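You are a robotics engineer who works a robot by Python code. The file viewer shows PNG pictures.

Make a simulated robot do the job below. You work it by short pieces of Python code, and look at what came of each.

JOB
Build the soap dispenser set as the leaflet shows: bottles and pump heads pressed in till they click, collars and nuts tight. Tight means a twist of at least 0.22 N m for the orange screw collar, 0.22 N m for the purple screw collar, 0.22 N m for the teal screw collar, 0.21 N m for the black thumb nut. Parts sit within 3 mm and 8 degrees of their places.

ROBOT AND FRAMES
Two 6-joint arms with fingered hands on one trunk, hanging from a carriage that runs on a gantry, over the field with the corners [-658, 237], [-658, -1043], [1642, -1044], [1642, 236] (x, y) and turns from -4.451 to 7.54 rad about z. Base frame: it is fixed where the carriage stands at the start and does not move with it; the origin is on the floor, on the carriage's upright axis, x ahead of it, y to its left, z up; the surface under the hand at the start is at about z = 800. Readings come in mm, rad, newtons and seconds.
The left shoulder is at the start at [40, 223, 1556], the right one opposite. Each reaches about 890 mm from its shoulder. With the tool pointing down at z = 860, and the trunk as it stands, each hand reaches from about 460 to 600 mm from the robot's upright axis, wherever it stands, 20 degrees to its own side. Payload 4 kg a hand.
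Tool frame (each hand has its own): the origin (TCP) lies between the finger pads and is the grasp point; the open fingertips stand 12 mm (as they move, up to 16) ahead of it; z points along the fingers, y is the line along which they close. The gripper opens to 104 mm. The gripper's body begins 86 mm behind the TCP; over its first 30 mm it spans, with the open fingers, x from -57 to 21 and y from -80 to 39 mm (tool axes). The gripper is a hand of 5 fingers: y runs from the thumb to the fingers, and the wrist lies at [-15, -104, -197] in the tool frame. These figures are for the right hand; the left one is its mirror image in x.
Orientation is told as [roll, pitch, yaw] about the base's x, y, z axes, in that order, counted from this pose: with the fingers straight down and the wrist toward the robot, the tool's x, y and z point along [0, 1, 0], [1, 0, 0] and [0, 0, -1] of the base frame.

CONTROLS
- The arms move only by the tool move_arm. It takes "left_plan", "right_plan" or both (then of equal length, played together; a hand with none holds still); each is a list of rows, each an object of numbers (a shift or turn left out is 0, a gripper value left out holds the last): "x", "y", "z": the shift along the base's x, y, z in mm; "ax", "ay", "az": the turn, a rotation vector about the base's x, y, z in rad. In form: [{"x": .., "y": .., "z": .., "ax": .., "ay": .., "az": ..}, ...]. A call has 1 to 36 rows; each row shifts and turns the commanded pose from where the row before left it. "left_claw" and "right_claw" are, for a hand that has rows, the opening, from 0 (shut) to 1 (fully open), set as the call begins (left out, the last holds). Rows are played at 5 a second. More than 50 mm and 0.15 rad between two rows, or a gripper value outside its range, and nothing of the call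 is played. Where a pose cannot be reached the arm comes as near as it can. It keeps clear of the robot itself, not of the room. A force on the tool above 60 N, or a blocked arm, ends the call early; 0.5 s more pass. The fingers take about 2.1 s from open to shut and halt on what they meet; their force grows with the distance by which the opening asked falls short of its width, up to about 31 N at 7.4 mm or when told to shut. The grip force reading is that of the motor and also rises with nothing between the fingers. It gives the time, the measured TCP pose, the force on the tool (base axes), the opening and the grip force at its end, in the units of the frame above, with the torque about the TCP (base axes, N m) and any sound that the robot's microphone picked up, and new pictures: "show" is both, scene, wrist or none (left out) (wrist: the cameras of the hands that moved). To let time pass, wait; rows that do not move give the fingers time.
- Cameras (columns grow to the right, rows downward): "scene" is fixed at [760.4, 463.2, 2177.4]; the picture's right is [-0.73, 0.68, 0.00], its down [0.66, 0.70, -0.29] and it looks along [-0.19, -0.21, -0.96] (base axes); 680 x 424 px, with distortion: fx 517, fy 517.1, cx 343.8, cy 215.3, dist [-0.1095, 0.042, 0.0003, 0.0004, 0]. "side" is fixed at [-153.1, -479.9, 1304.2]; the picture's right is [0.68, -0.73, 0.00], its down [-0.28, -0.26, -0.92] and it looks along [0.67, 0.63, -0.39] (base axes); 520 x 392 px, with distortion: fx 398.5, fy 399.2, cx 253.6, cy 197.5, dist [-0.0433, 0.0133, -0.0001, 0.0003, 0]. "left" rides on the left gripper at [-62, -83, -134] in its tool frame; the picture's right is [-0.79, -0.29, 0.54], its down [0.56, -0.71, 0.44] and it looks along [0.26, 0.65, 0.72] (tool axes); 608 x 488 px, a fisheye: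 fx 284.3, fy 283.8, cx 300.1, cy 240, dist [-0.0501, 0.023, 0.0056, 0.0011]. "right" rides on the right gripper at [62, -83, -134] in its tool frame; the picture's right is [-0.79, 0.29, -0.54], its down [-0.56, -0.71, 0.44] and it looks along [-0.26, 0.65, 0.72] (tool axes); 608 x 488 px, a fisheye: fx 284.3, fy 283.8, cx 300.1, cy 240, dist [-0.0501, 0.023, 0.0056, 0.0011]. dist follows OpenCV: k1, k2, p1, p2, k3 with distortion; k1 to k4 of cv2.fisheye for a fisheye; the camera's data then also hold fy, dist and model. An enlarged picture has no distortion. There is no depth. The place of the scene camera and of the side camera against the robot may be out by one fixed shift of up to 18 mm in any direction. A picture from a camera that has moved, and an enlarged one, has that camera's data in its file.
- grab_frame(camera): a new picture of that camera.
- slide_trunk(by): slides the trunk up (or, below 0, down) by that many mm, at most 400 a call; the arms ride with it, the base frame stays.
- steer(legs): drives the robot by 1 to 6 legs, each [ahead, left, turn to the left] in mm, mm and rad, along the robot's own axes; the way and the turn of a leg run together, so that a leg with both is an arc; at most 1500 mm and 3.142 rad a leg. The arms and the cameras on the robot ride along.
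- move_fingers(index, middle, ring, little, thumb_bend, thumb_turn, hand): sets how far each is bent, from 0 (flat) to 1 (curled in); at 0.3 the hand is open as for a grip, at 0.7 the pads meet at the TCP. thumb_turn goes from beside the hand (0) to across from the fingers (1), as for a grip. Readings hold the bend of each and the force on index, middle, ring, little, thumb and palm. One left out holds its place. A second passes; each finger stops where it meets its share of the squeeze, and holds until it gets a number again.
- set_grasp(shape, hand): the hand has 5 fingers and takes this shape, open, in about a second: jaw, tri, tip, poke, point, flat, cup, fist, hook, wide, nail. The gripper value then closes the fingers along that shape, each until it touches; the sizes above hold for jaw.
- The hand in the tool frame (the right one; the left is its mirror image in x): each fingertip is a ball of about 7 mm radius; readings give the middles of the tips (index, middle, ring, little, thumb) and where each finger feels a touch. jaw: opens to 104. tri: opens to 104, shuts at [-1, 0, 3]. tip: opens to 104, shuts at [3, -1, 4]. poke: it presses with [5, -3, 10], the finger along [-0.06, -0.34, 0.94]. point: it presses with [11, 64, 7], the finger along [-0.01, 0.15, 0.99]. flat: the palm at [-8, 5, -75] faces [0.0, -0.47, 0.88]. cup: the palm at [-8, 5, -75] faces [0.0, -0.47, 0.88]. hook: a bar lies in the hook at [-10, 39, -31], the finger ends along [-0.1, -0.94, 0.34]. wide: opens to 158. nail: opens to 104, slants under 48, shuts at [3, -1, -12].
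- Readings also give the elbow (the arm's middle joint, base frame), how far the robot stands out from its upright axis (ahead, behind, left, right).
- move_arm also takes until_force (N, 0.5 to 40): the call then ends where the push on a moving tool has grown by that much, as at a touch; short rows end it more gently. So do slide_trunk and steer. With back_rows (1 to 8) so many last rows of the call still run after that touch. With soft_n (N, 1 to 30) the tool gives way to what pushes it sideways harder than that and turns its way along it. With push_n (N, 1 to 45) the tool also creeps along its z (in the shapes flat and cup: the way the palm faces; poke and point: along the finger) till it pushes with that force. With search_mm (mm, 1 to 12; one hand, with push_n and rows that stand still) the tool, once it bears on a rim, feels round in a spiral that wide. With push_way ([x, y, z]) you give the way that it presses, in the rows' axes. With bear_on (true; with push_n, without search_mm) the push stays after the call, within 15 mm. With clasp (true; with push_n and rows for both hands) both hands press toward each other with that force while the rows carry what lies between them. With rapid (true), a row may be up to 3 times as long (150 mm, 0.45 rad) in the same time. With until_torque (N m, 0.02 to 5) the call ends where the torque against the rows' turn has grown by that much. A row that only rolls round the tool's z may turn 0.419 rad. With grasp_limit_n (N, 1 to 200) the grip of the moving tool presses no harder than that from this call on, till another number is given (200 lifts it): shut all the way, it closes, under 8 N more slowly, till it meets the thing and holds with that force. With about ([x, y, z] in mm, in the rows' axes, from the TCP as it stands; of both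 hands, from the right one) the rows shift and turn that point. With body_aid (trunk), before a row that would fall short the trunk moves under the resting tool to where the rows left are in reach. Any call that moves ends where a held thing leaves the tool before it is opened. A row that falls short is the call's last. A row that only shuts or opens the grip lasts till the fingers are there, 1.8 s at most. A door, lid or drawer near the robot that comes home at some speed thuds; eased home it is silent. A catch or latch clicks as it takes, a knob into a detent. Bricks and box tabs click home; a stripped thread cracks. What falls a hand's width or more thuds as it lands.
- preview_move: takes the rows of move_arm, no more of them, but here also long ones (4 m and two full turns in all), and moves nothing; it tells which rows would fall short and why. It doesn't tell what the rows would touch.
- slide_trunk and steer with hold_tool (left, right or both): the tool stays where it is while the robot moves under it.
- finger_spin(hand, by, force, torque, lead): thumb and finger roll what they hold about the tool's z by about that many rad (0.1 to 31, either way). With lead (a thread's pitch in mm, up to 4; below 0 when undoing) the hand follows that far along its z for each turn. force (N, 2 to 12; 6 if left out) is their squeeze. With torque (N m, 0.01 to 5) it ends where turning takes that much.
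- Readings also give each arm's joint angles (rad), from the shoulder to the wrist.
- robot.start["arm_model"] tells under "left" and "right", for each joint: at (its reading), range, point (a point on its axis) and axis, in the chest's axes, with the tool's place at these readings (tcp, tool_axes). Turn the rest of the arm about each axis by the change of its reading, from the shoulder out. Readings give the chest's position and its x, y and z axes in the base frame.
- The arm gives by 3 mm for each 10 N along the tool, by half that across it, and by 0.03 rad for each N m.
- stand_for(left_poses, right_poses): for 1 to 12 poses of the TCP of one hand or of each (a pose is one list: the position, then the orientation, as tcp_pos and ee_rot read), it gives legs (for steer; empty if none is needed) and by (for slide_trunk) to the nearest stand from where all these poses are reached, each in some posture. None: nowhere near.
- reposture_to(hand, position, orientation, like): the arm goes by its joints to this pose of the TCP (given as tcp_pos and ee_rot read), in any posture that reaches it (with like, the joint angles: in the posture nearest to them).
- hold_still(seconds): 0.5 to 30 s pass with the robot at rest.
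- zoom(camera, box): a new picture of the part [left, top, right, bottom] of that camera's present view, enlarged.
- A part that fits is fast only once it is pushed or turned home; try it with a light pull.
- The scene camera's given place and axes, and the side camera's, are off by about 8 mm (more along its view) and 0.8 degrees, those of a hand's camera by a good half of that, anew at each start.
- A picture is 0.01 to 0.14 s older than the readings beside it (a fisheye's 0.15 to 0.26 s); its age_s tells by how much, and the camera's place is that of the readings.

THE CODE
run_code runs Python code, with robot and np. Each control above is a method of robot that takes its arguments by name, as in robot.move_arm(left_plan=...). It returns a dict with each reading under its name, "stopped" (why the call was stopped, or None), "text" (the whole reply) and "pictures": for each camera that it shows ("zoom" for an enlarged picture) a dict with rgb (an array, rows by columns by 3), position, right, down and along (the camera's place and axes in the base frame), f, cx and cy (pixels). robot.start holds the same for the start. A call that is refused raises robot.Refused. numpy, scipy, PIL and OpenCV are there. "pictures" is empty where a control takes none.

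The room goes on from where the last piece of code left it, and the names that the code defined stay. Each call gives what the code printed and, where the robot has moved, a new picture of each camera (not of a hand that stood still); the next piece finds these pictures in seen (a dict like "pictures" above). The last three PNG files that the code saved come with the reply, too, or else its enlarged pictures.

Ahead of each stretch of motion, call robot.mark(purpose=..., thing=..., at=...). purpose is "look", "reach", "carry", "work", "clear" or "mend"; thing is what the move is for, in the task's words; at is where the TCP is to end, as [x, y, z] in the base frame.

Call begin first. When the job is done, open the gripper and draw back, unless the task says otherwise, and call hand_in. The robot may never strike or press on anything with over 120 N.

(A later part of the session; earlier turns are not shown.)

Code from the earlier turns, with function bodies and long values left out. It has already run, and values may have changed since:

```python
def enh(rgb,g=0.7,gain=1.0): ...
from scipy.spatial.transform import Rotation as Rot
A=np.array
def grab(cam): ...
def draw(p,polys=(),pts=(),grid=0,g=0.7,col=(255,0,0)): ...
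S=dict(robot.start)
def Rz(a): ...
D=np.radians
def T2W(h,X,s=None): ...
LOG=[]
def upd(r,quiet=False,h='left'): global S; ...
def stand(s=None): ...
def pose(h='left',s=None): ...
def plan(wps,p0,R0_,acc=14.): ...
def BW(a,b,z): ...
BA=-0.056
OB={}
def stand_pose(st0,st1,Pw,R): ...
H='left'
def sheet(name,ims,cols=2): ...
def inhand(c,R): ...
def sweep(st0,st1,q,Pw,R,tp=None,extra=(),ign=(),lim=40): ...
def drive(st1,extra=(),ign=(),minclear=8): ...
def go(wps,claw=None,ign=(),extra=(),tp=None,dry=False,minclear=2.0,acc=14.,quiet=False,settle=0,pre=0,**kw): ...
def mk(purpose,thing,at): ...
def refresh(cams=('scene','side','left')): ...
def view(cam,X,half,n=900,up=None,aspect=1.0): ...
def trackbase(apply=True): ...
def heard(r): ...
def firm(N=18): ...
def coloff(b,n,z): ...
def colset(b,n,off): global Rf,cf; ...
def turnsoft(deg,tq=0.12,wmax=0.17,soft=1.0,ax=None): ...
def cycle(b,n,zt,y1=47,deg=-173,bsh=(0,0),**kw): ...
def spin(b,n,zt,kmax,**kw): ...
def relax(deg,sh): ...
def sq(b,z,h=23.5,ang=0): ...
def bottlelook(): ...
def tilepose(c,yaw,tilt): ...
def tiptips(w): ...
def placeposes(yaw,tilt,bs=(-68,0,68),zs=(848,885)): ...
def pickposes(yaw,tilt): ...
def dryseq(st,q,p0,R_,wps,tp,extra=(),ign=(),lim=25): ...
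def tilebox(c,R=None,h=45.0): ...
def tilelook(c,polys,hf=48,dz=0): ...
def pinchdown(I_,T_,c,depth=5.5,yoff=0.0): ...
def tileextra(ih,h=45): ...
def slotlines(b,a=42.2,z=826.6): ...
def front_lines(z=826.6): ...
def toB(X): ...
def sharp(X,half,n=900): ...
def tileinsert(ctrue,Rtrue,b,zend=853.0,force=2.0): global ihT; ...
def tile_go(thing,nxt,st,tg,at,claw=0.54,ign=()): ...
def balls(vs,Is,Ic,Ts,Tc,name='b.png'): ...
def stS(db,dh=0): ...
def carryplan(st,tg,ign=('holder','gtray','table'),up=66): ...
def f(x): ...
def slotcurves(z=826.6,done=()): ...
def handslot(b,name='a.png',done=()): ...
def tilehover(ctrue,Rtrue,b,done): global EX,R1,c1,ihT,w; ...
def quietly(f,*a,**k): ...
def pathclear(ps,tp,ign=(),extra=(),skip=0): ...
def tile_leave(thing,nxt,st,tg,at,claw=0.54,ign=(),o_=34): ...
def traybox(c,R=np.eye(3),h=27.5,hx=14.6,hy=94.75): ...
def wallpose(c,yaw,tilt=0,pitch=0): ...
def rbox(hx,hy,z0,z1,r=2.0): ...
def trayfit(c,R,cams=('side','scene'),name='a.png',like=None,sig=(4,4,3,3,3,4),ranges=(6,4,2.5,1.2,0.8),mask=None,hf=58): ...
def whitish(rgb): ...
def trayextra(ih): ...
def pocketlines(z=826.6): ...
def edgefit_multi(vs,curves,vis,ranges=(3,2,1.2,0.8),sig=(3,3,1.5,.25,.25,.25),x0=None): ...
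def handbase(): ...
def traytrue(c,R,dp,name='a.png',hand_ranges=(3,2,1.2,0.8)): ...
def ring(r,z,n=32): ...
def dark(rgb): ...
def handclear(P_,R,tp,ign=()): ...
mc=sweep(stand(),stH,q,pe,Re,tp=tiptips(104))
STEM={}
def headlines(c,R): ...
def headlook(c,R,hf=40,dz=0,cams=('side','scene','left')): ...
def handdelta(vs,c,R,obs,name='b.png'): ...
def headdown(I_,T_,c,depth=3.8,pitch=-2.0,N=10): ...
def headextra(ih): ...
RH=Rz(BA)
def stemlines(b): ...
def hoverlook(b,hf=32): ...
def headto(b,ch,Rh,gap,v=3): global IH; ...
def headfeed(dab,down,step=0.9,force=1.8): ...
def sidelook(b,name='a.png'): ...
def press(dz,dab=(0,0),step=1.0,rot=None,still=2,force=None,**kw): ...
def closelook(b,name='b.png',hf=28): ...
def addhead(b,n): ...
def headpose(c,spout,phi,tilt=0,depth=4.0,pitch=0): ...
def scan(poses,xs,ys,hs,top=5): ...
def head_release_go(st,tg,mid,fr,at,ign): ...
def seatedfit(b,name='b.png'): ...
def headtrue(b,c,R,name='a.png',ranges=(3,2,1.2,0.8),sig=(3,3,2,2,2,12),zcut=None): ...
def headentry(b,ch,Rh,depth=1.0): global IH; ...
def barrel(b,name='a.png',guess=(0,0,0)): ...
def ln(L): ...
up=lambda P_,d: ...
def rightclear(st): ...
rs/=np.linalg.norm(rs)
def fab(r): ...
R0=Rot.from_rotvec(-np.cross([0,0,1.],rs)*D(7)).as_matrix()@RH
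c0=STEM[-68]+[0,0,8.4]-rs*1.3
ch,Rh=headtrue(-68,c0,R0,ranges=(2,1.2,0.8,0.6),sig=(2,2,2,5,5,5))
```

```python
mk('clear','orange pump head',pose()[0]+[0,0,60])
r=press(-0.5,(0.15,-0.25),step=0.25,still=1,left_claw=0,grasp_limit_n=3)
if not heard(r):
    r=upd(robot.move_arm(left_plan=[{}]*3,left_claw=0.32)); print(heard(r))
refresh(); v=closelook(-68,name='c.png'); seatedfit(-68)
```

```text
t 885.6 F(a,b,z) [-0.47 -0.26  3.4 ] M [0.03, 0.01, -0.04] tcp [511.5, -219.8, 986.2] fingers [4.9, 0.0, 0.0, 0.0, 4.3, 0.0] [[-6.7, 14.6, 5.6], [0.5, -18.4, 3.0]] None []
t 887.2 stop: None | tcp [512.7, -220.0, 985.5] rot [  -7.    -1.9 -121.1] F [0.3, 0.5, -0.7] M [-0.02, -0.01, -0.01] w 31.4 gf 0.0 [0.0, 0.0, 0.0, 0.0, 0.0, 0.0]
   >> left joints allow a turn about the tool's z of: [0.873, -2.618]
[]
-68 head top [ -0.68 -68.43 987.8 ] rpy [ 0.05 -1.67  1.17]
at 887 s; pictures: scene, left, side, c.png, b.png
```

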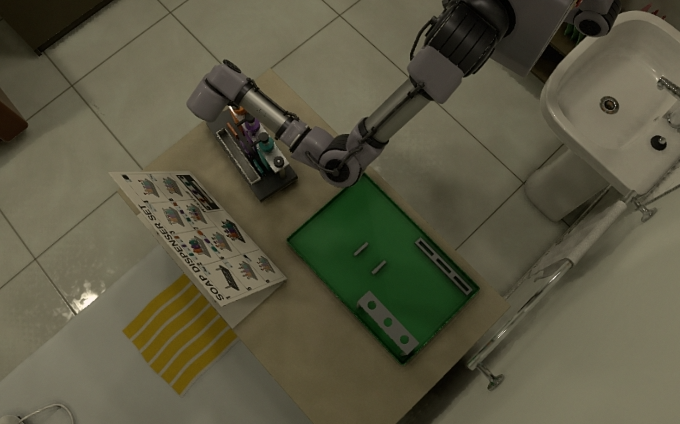

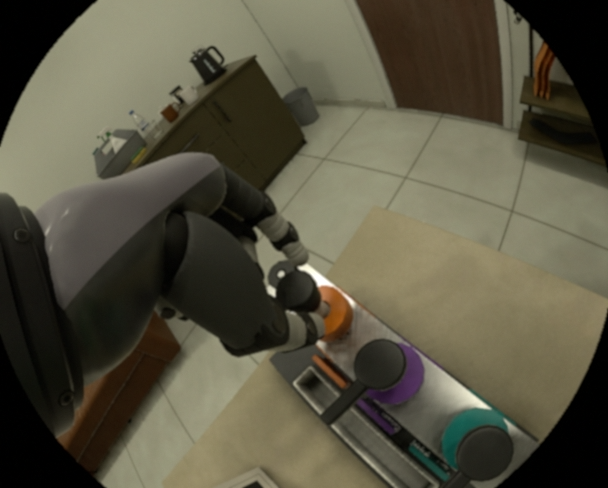

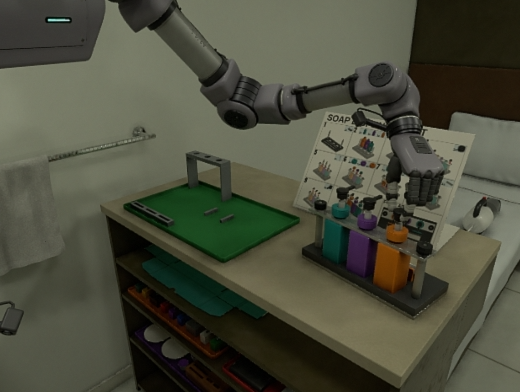

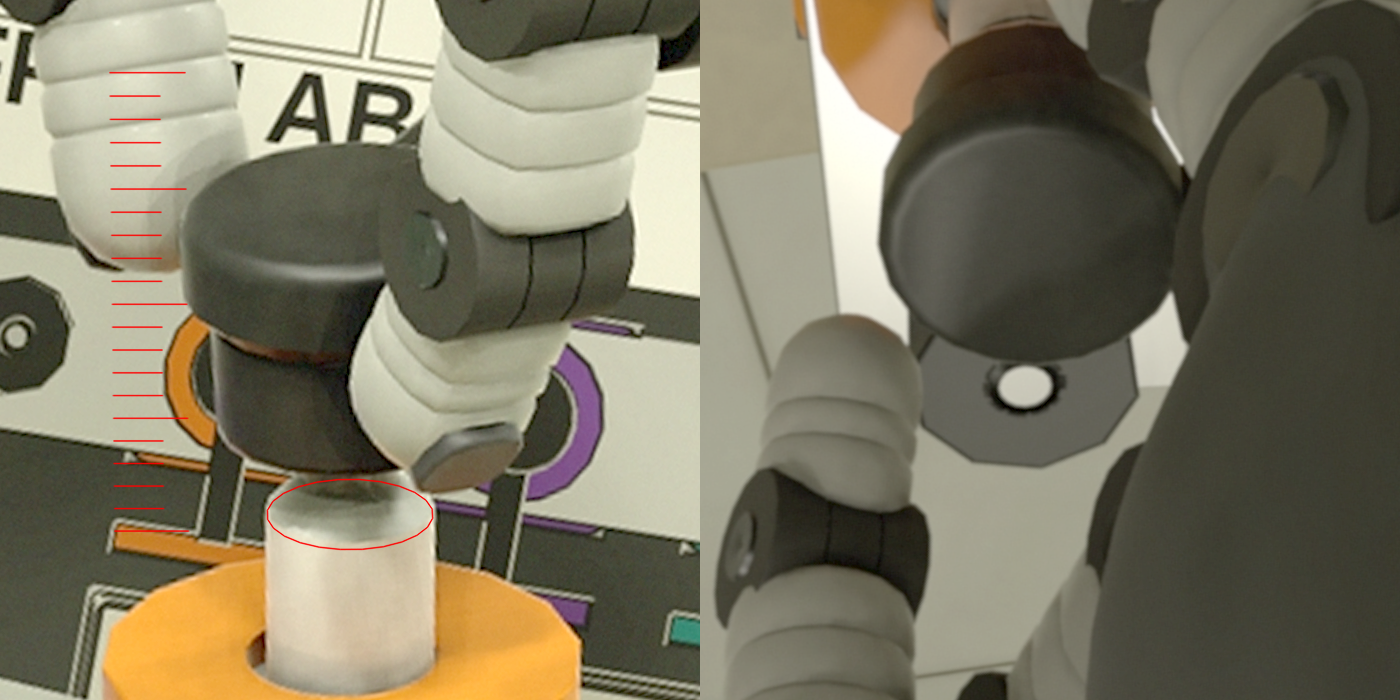

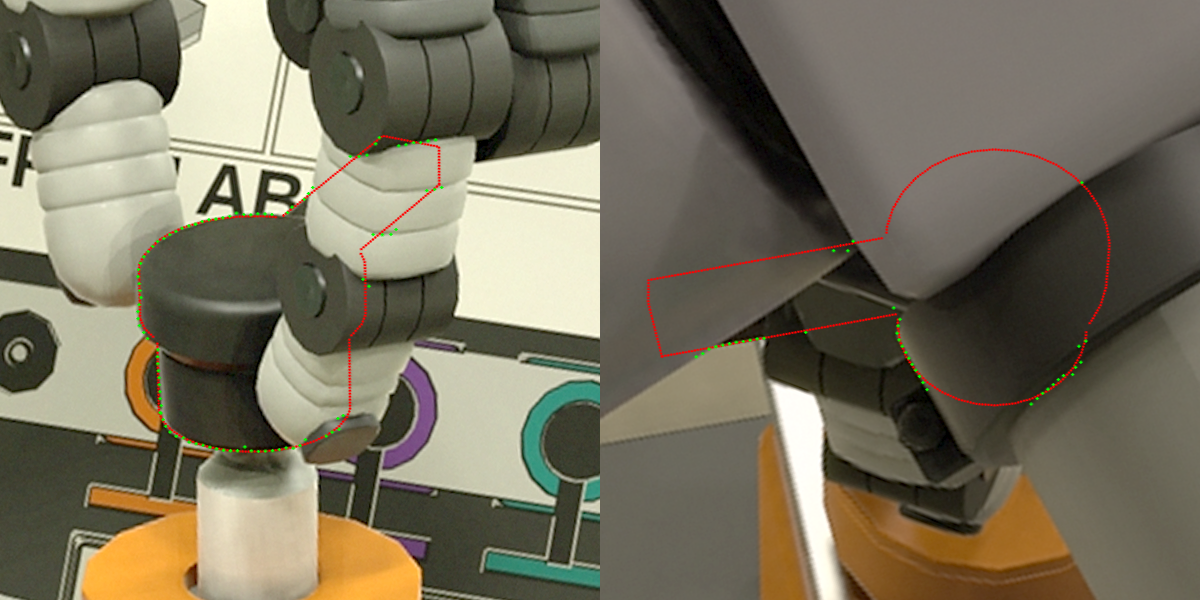

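```python
addhead(-68,'hO')
p0,R_=pose(); stE=(-200,150,D(-62),1400)
pe=p0+[0,0,65]
ps=plan([(pe,R_,14)],p0,R_,5); w,bad,q=pathclear(ps,tiptips(34),skip=3); print(w,bad)
print(stand_pose(stand(),stE,pe,R_)[0], rightclear(stE)); mc=sweep(stand(),stE,q,pe,R_,tp=tiptips(104),lim=80); assert mc>25 and not bad
mk('clear','soap dispenser set',stand_pose(stand(),stE,pe,R_)[0])
r=go([(p0+[0,0,30],R_,10)],acc=5,tp=tiptips(34),ign=('hO','hOs','pumpO'),quiet=True); print(heard(r),r['stopped']); assert not r['stopped']
r=go([(pe,R_,10)],acc=5,claw=1.0,tp=tiptips(104),grasp_limit_n=200); print(heard(r)); assert not r['stopped']
r=drive(stE); print(heard(r))
refresh(); trackbase()
for b,n in ((-68,'a.png'),(0,'b.png'),(68,'c.png')): seatedfit(b,n)
```

```text
(-21.3, 'colOn', 'hand7', 3) 4
[ 386.   -108.43 1050.7 ] ('sink', 214, array([-346., -222.,  900.]))
sweep [ -38.62 -220.95    0.28] near: {'table': (19.9, 'l:fore', 0.58), 'base': (35.6, 'l:fore', 0.0), 'postR': (24.6, 'l:hand9', 0.0), 'orange': (18.6, 'l:hand5', 0.0), 'orangeN': (3.7, 'l:hand7', 0.04), 'purple': (30.7, 'l:hand5', 0.08), 'purpleN': (25.3, 'l:hand7', 0.21), 'teal': (35.4, 'l:hand0', 0.0), 'tealN': (47.3, 'l:hand0', 0.0), 'plate': (13.2, 'l:hand5', 0.0), 'nutR': (20.1, 'l:hand8', 0.0), 'nutL': (77.7, 'l:hand0', 0.0), 'pumpO': (-14.9, 'l:hand7', 0.0), 'pumpP': (23.1, 'l:hand14', 0.38), 'pumpT': (57.2, 'l:hand0', 0.0), 'colOn': (-1.5, 'l:hand7', 0.08), 'colPn': (16.8, 'l:hand7', 0.21), 'colTn': (41.9, 'l:hand0', 0.0), 'hT': (62.0, 'l:hand0', 0.0), 'hP': (12.8, 'l:hand14', 0.42), 'hPs': (33.5, 'l:hand13', 0.42), 'hO': (-8.0, 'l:hand14', 0.12), 'hOs': (-7.0, 'l:hand14', 0.04)}
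Traceback (most recent call last):
  File "code328", line 5, in <module>
    print(stand_pose(stand(),stE,pe,R_)[0], rightclear(stE)); mc=sweep(stand(),stE,q,pe,R_,tp=tiptips(104),lim=80); assert mc>25 and not bad
                                                                                                                           ^^^^^^^^^^^^^^^^^
AssertionError
at 887 s; pictures: none, as the robot has not moved
```

```python
print(R0)
R0=A([[0,1,0],[1,0,0],[0,0,-1.]]).T
print(pose()[1], T2W(H,A([-62,-83,-134.])), grab('left')['position'])
```

```text
[[ 0.99  0.13 -0.04]
 [-0.13  0.99  0.11]
 [ 0.06 -0.11  0.99]]
[[ 0.85 -0.52 -0.12]
 [-0.52 -0.86  0.03]
 [-0.12  0.03 -0.99]] [ 519.35 -121.58 1123.19] [ 519.8 -121.8 1122.5]
at 887 s; pictures: none, as the robot has not moved
```

```python
p0,R_=pose(); pe=p0+[0,0,65]
ps=plan([(pe,R_,14)],p0,R_,5); w,bad,q=pathclear(ps,tiptips(34),skip=3); print(w,bad)
pE=stand_pose(stand(),stE,pe,R_)[0]; print(pE, rightclear(stE)); mc=sweep(stand(),stE,q,pe,R_,tp=tiptips(104),lim=80); assert mc>25 and not bad
mk('clear','soap dispenser set',pE)
r=go([(p0+[0,0,30],R_,10)],acc=5,tp=tiptips(34),ign=('hO','hOs','pumpO'),quiet=True); print(heard(r),r['stopped']); assert not r['stopped']
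r=go([(pe,R_,10)],acc=5,claw=1.0,tp=tiptips(104),grasp_limit_n=200); print(heard(r)); assert not r['stopped']
r=drive(stE); print(heard(r))
refresh(); trackbase()
for b,n in ((-68,'a.png'),(0,'b.png'),(68,'c.png')): seatedfit(b,n)
```

```text
(27.8, 'hO', 'hand27', 3) 0
[ 386.   -108.43 1050.7 ] ('sink', 214, array([-346., -222.,  900.]))
sweep [ -38.62 -220.95    0.28] near: {'pumpO': (75.7, 'l:hand27', 0.0), 'pumpP': (58.3, 'l:hand27', 0.12), 'hP': (49.3, 'l:hand27', 0.08), 'hPs': (50.3, 'l:hand27', 0.08), 'hO': (64.3, 'l:hand27', 0.0), 'hOs': (70.0, 'l:hand27', 0.0), 'hT': (57.6, 'l:hand27', 0.38), 'hTs': (71.1, 'l:hand27', 0.29), 'pumpT': (69.4, 'l:hand27', 0.38)}
left 4 rows; unreachable [] margins [1.4  1.08 0.84 1.63 0.59 2.36] min|q6| 1.40 max dq 0.02 near: {'hP': (23.5, 'hand27', 0)}
   off target [ 0.1 -0.7 -0.7] [0. 0. 0.]
[] None
left 5 rows; unreachable [] margins [1.41 1.12 0.78 1.59 0.56 2.42] min|q6| 1.43 max dq 0.02 near: {'hP': (22.1, 'hand27', 0), 'hPs': (22.2, 'hand27', 0)}
t 889.8 stop: None | tcp [512.4, -220.5, 1050.9] rot [  -7.    -1.8 -121.1] F [0.3, 0.2, 0.1] M [-0.04, 0.0, 0.0] w 98.4 gf 0.0 [0.0, 0.1, 0.1, 0.0, 0.0, 0.0]
   >> left joints allow a turn about the tool's z of: [0.698, -2.269]
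   off target [-0.3 -0.5  0.4] [ 0.1  -0.06  0.  ]
[]
sweep [ -38.64 -221.05    0.28] near: {}
t 891.8 stop: None | tcp [381.8, -107.8, 1051.9] rot [  -7.    -1.9 -105.1] F [-0.4, 0.6, -0.1] M [-0.03, 0.01, 0.02] w 98.4 gf 0.0 [0.0, 0.1, 0.1, 0.1, 0.1, 0.1]
   stand [-202.8  150.1  -61.9 1400.9]
[]
   base corners off [('side', 'bc1'), ('scene', 'bc2'), ('side', 'bc3'), ('scene', 'bc3'), ('side', 'bc4')] [[0.2, -0.1], [0.1, -0.2], [0.1, 0.1], [0.1, 0.2], [0.1, 0.2]]
-68 head top [ -0.19 -68.16 987.57] rpy [-0.62 -2.55  0.93]
0 head top [ -0.17  -0.32 987.36] rpy [-0.05  0.99  0.52]
68 head top [  0.86  67.78 987.26] rpy [-0.03  0.65  1.76]
at 892 s; pictures: scene, right, left, side, a.png, b.png, c.png
```

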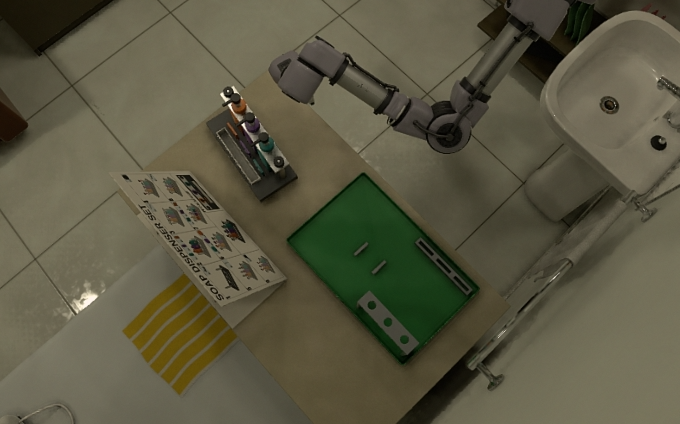

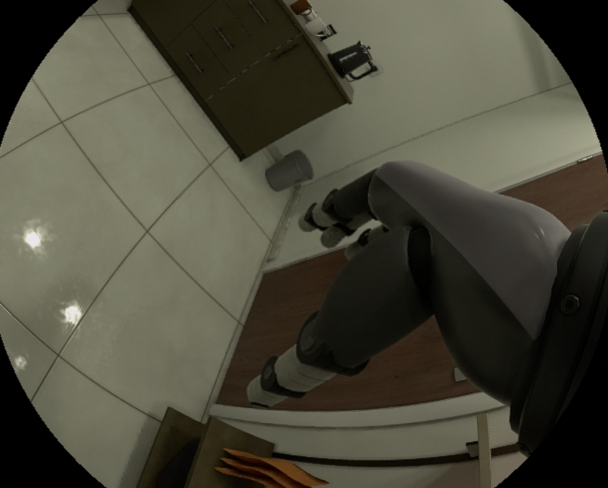

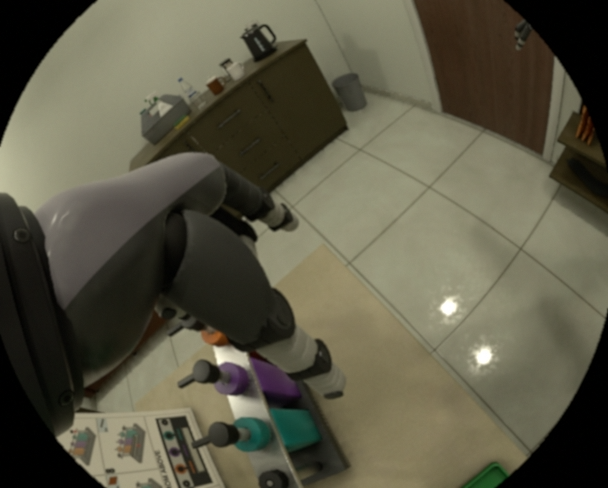

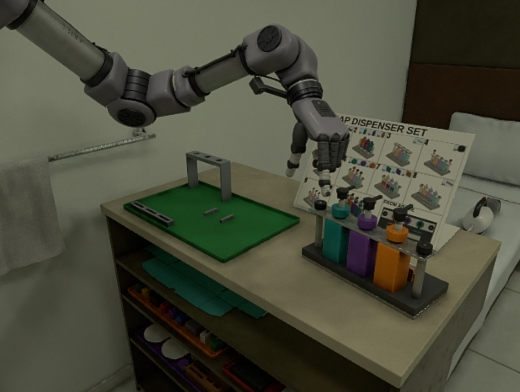

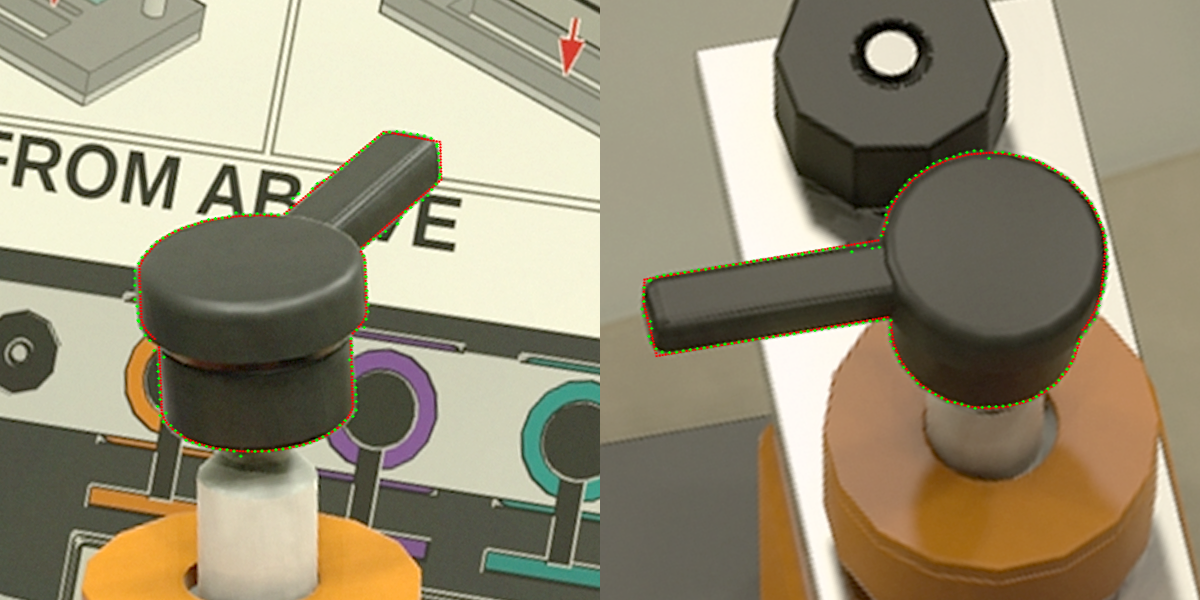

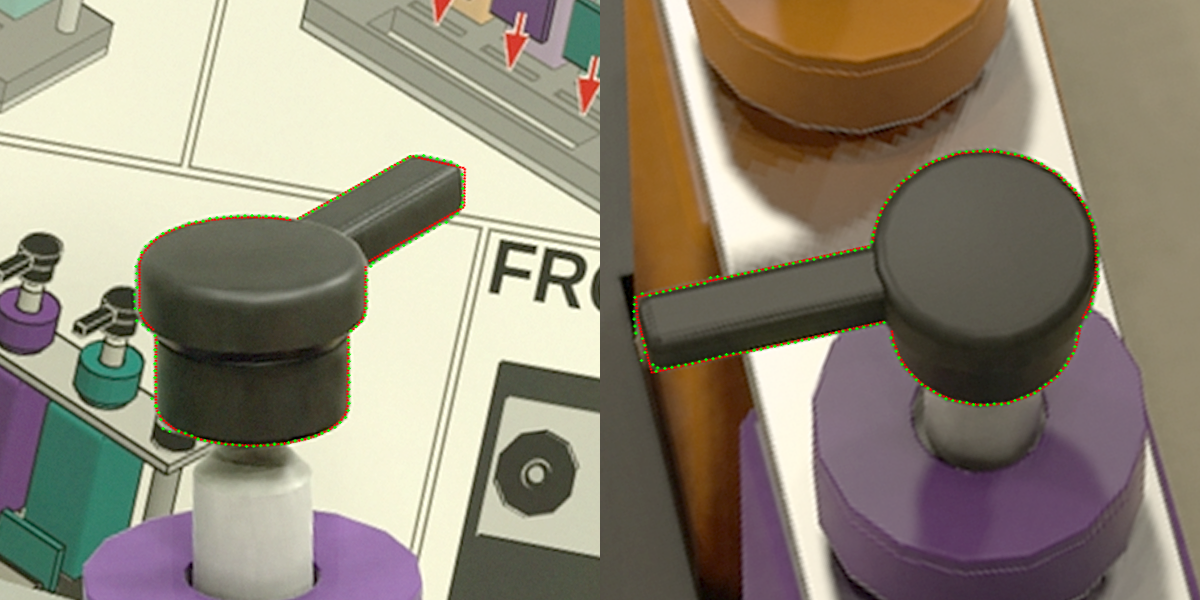

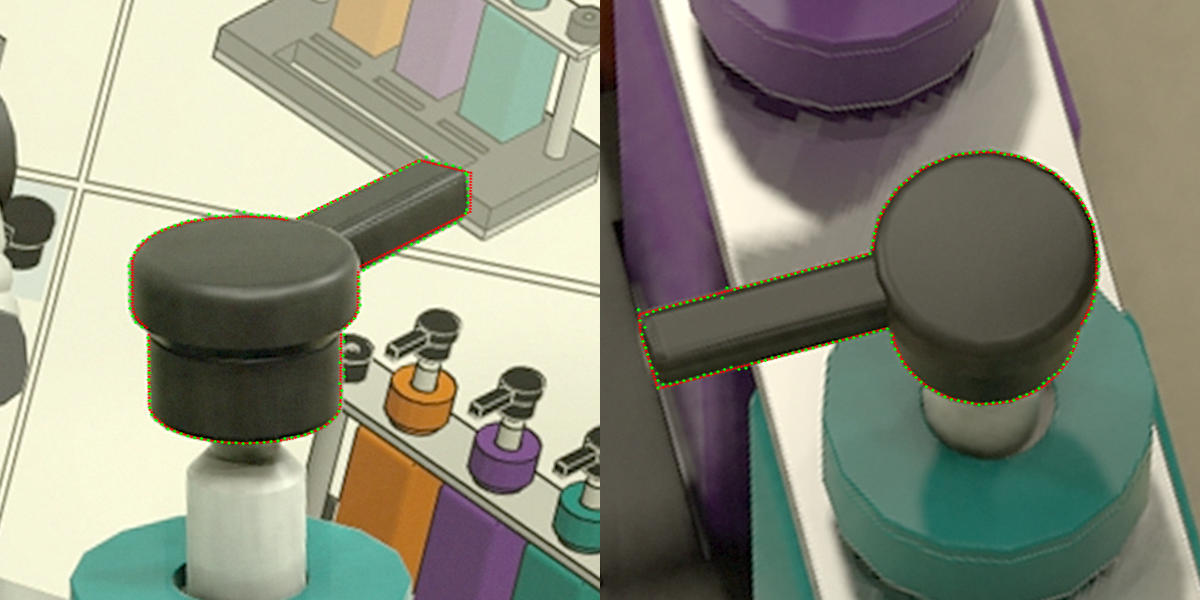

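```python
bottlelook()
lc=OB['leaflet'][0]
sheet('b.png',[draw(view('scene',BW(10,0,880),170,900),g=0.6),draw(view('side',BW(0,0,895),165,900),g=0.6)],2)
z=robot.zoom(camera='side',box=[290,105,485,250])['pictures']['zoom']['rgb']; z2=robot.zoom(camera='scene',box=[100,160,300,320])['pictures']['zoom']['rgb']
sheet('c.png',[enh(z,0.7),enh(np.ascontiguousarray(np.rot90(z2,2)),0.7)],2)
print([(round(L['time_s']),L['heard']) for L in LOG if L.get('heard')][-10:])
print(max(np.linalg.norm(L['left_force']) for L in LOG))
```

```text
[(650, 'snap'), (796, 'pop'), (799, 'snap'), (802, 'snap'), (837, 'snap'), (841, 'pop'), (842, 'snap'), (846, 'pop'), (847, 'snap'), (881, 'snap')]
11.105404089901457
at 892 s; pictures: a.png, b.png, c.png
```

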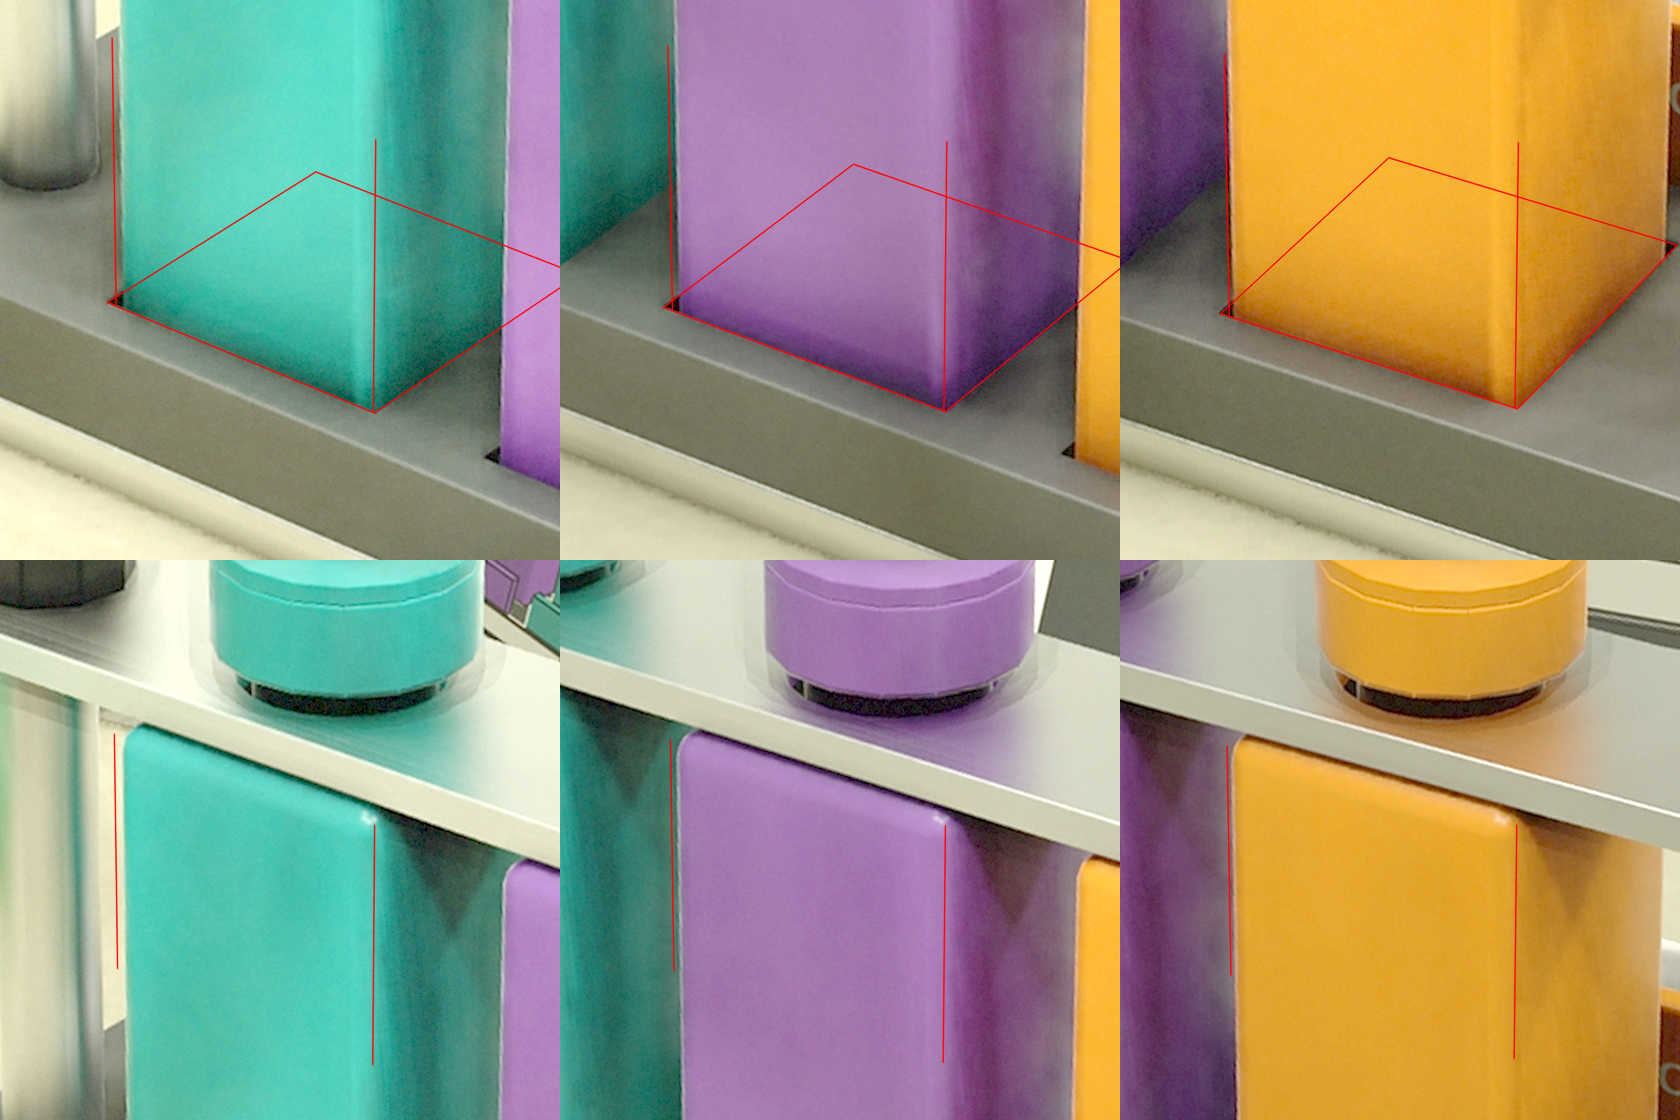

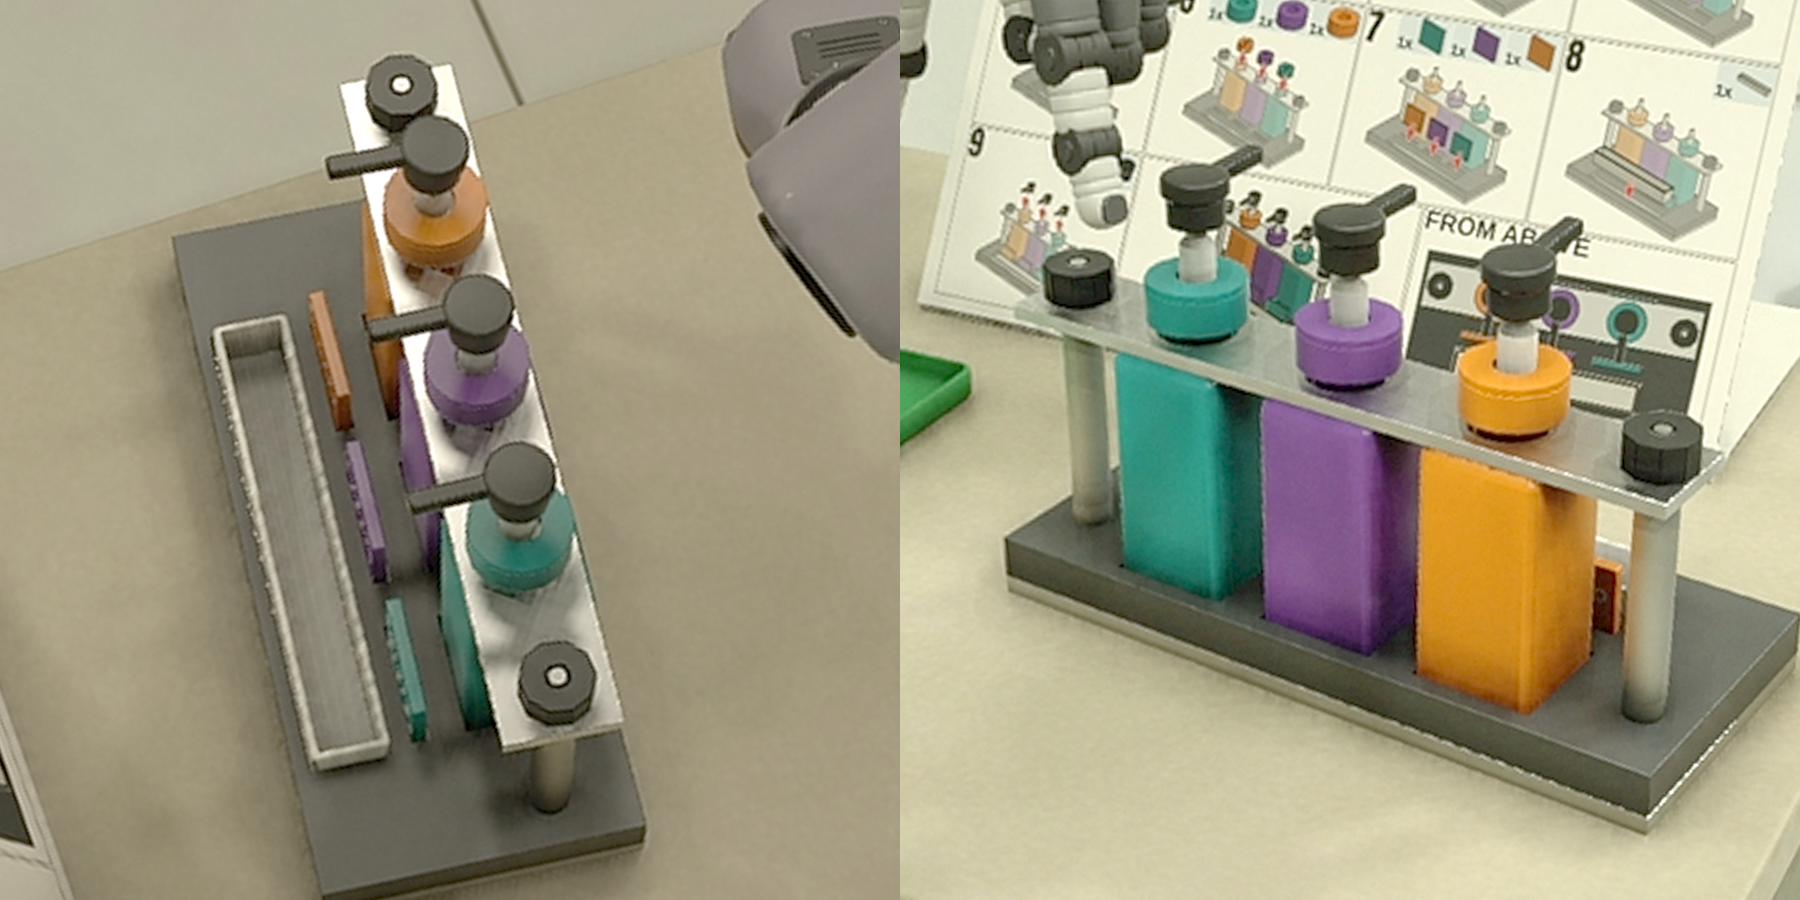

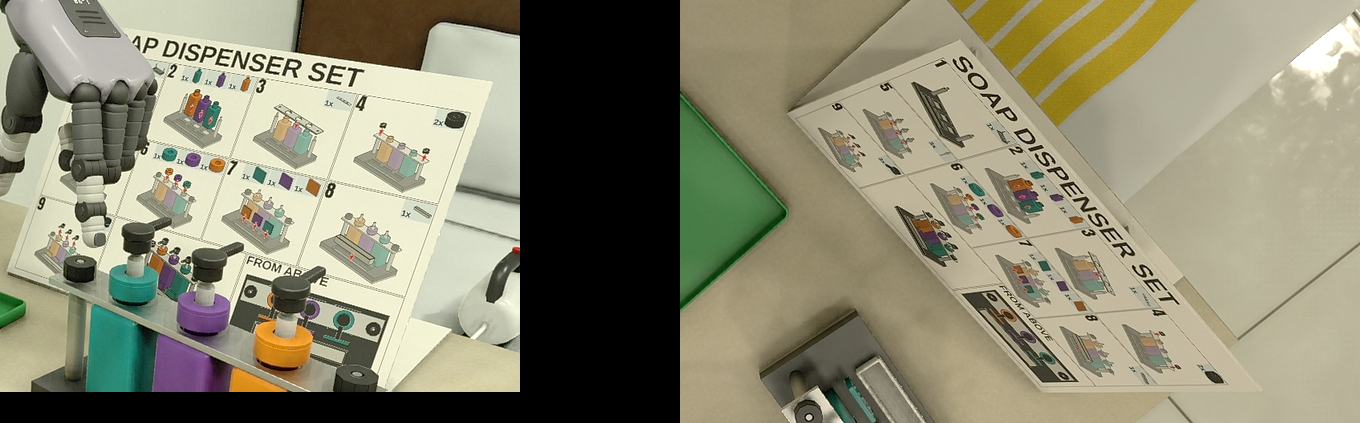

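Request:
hand_in()

```text
Handed in.
```

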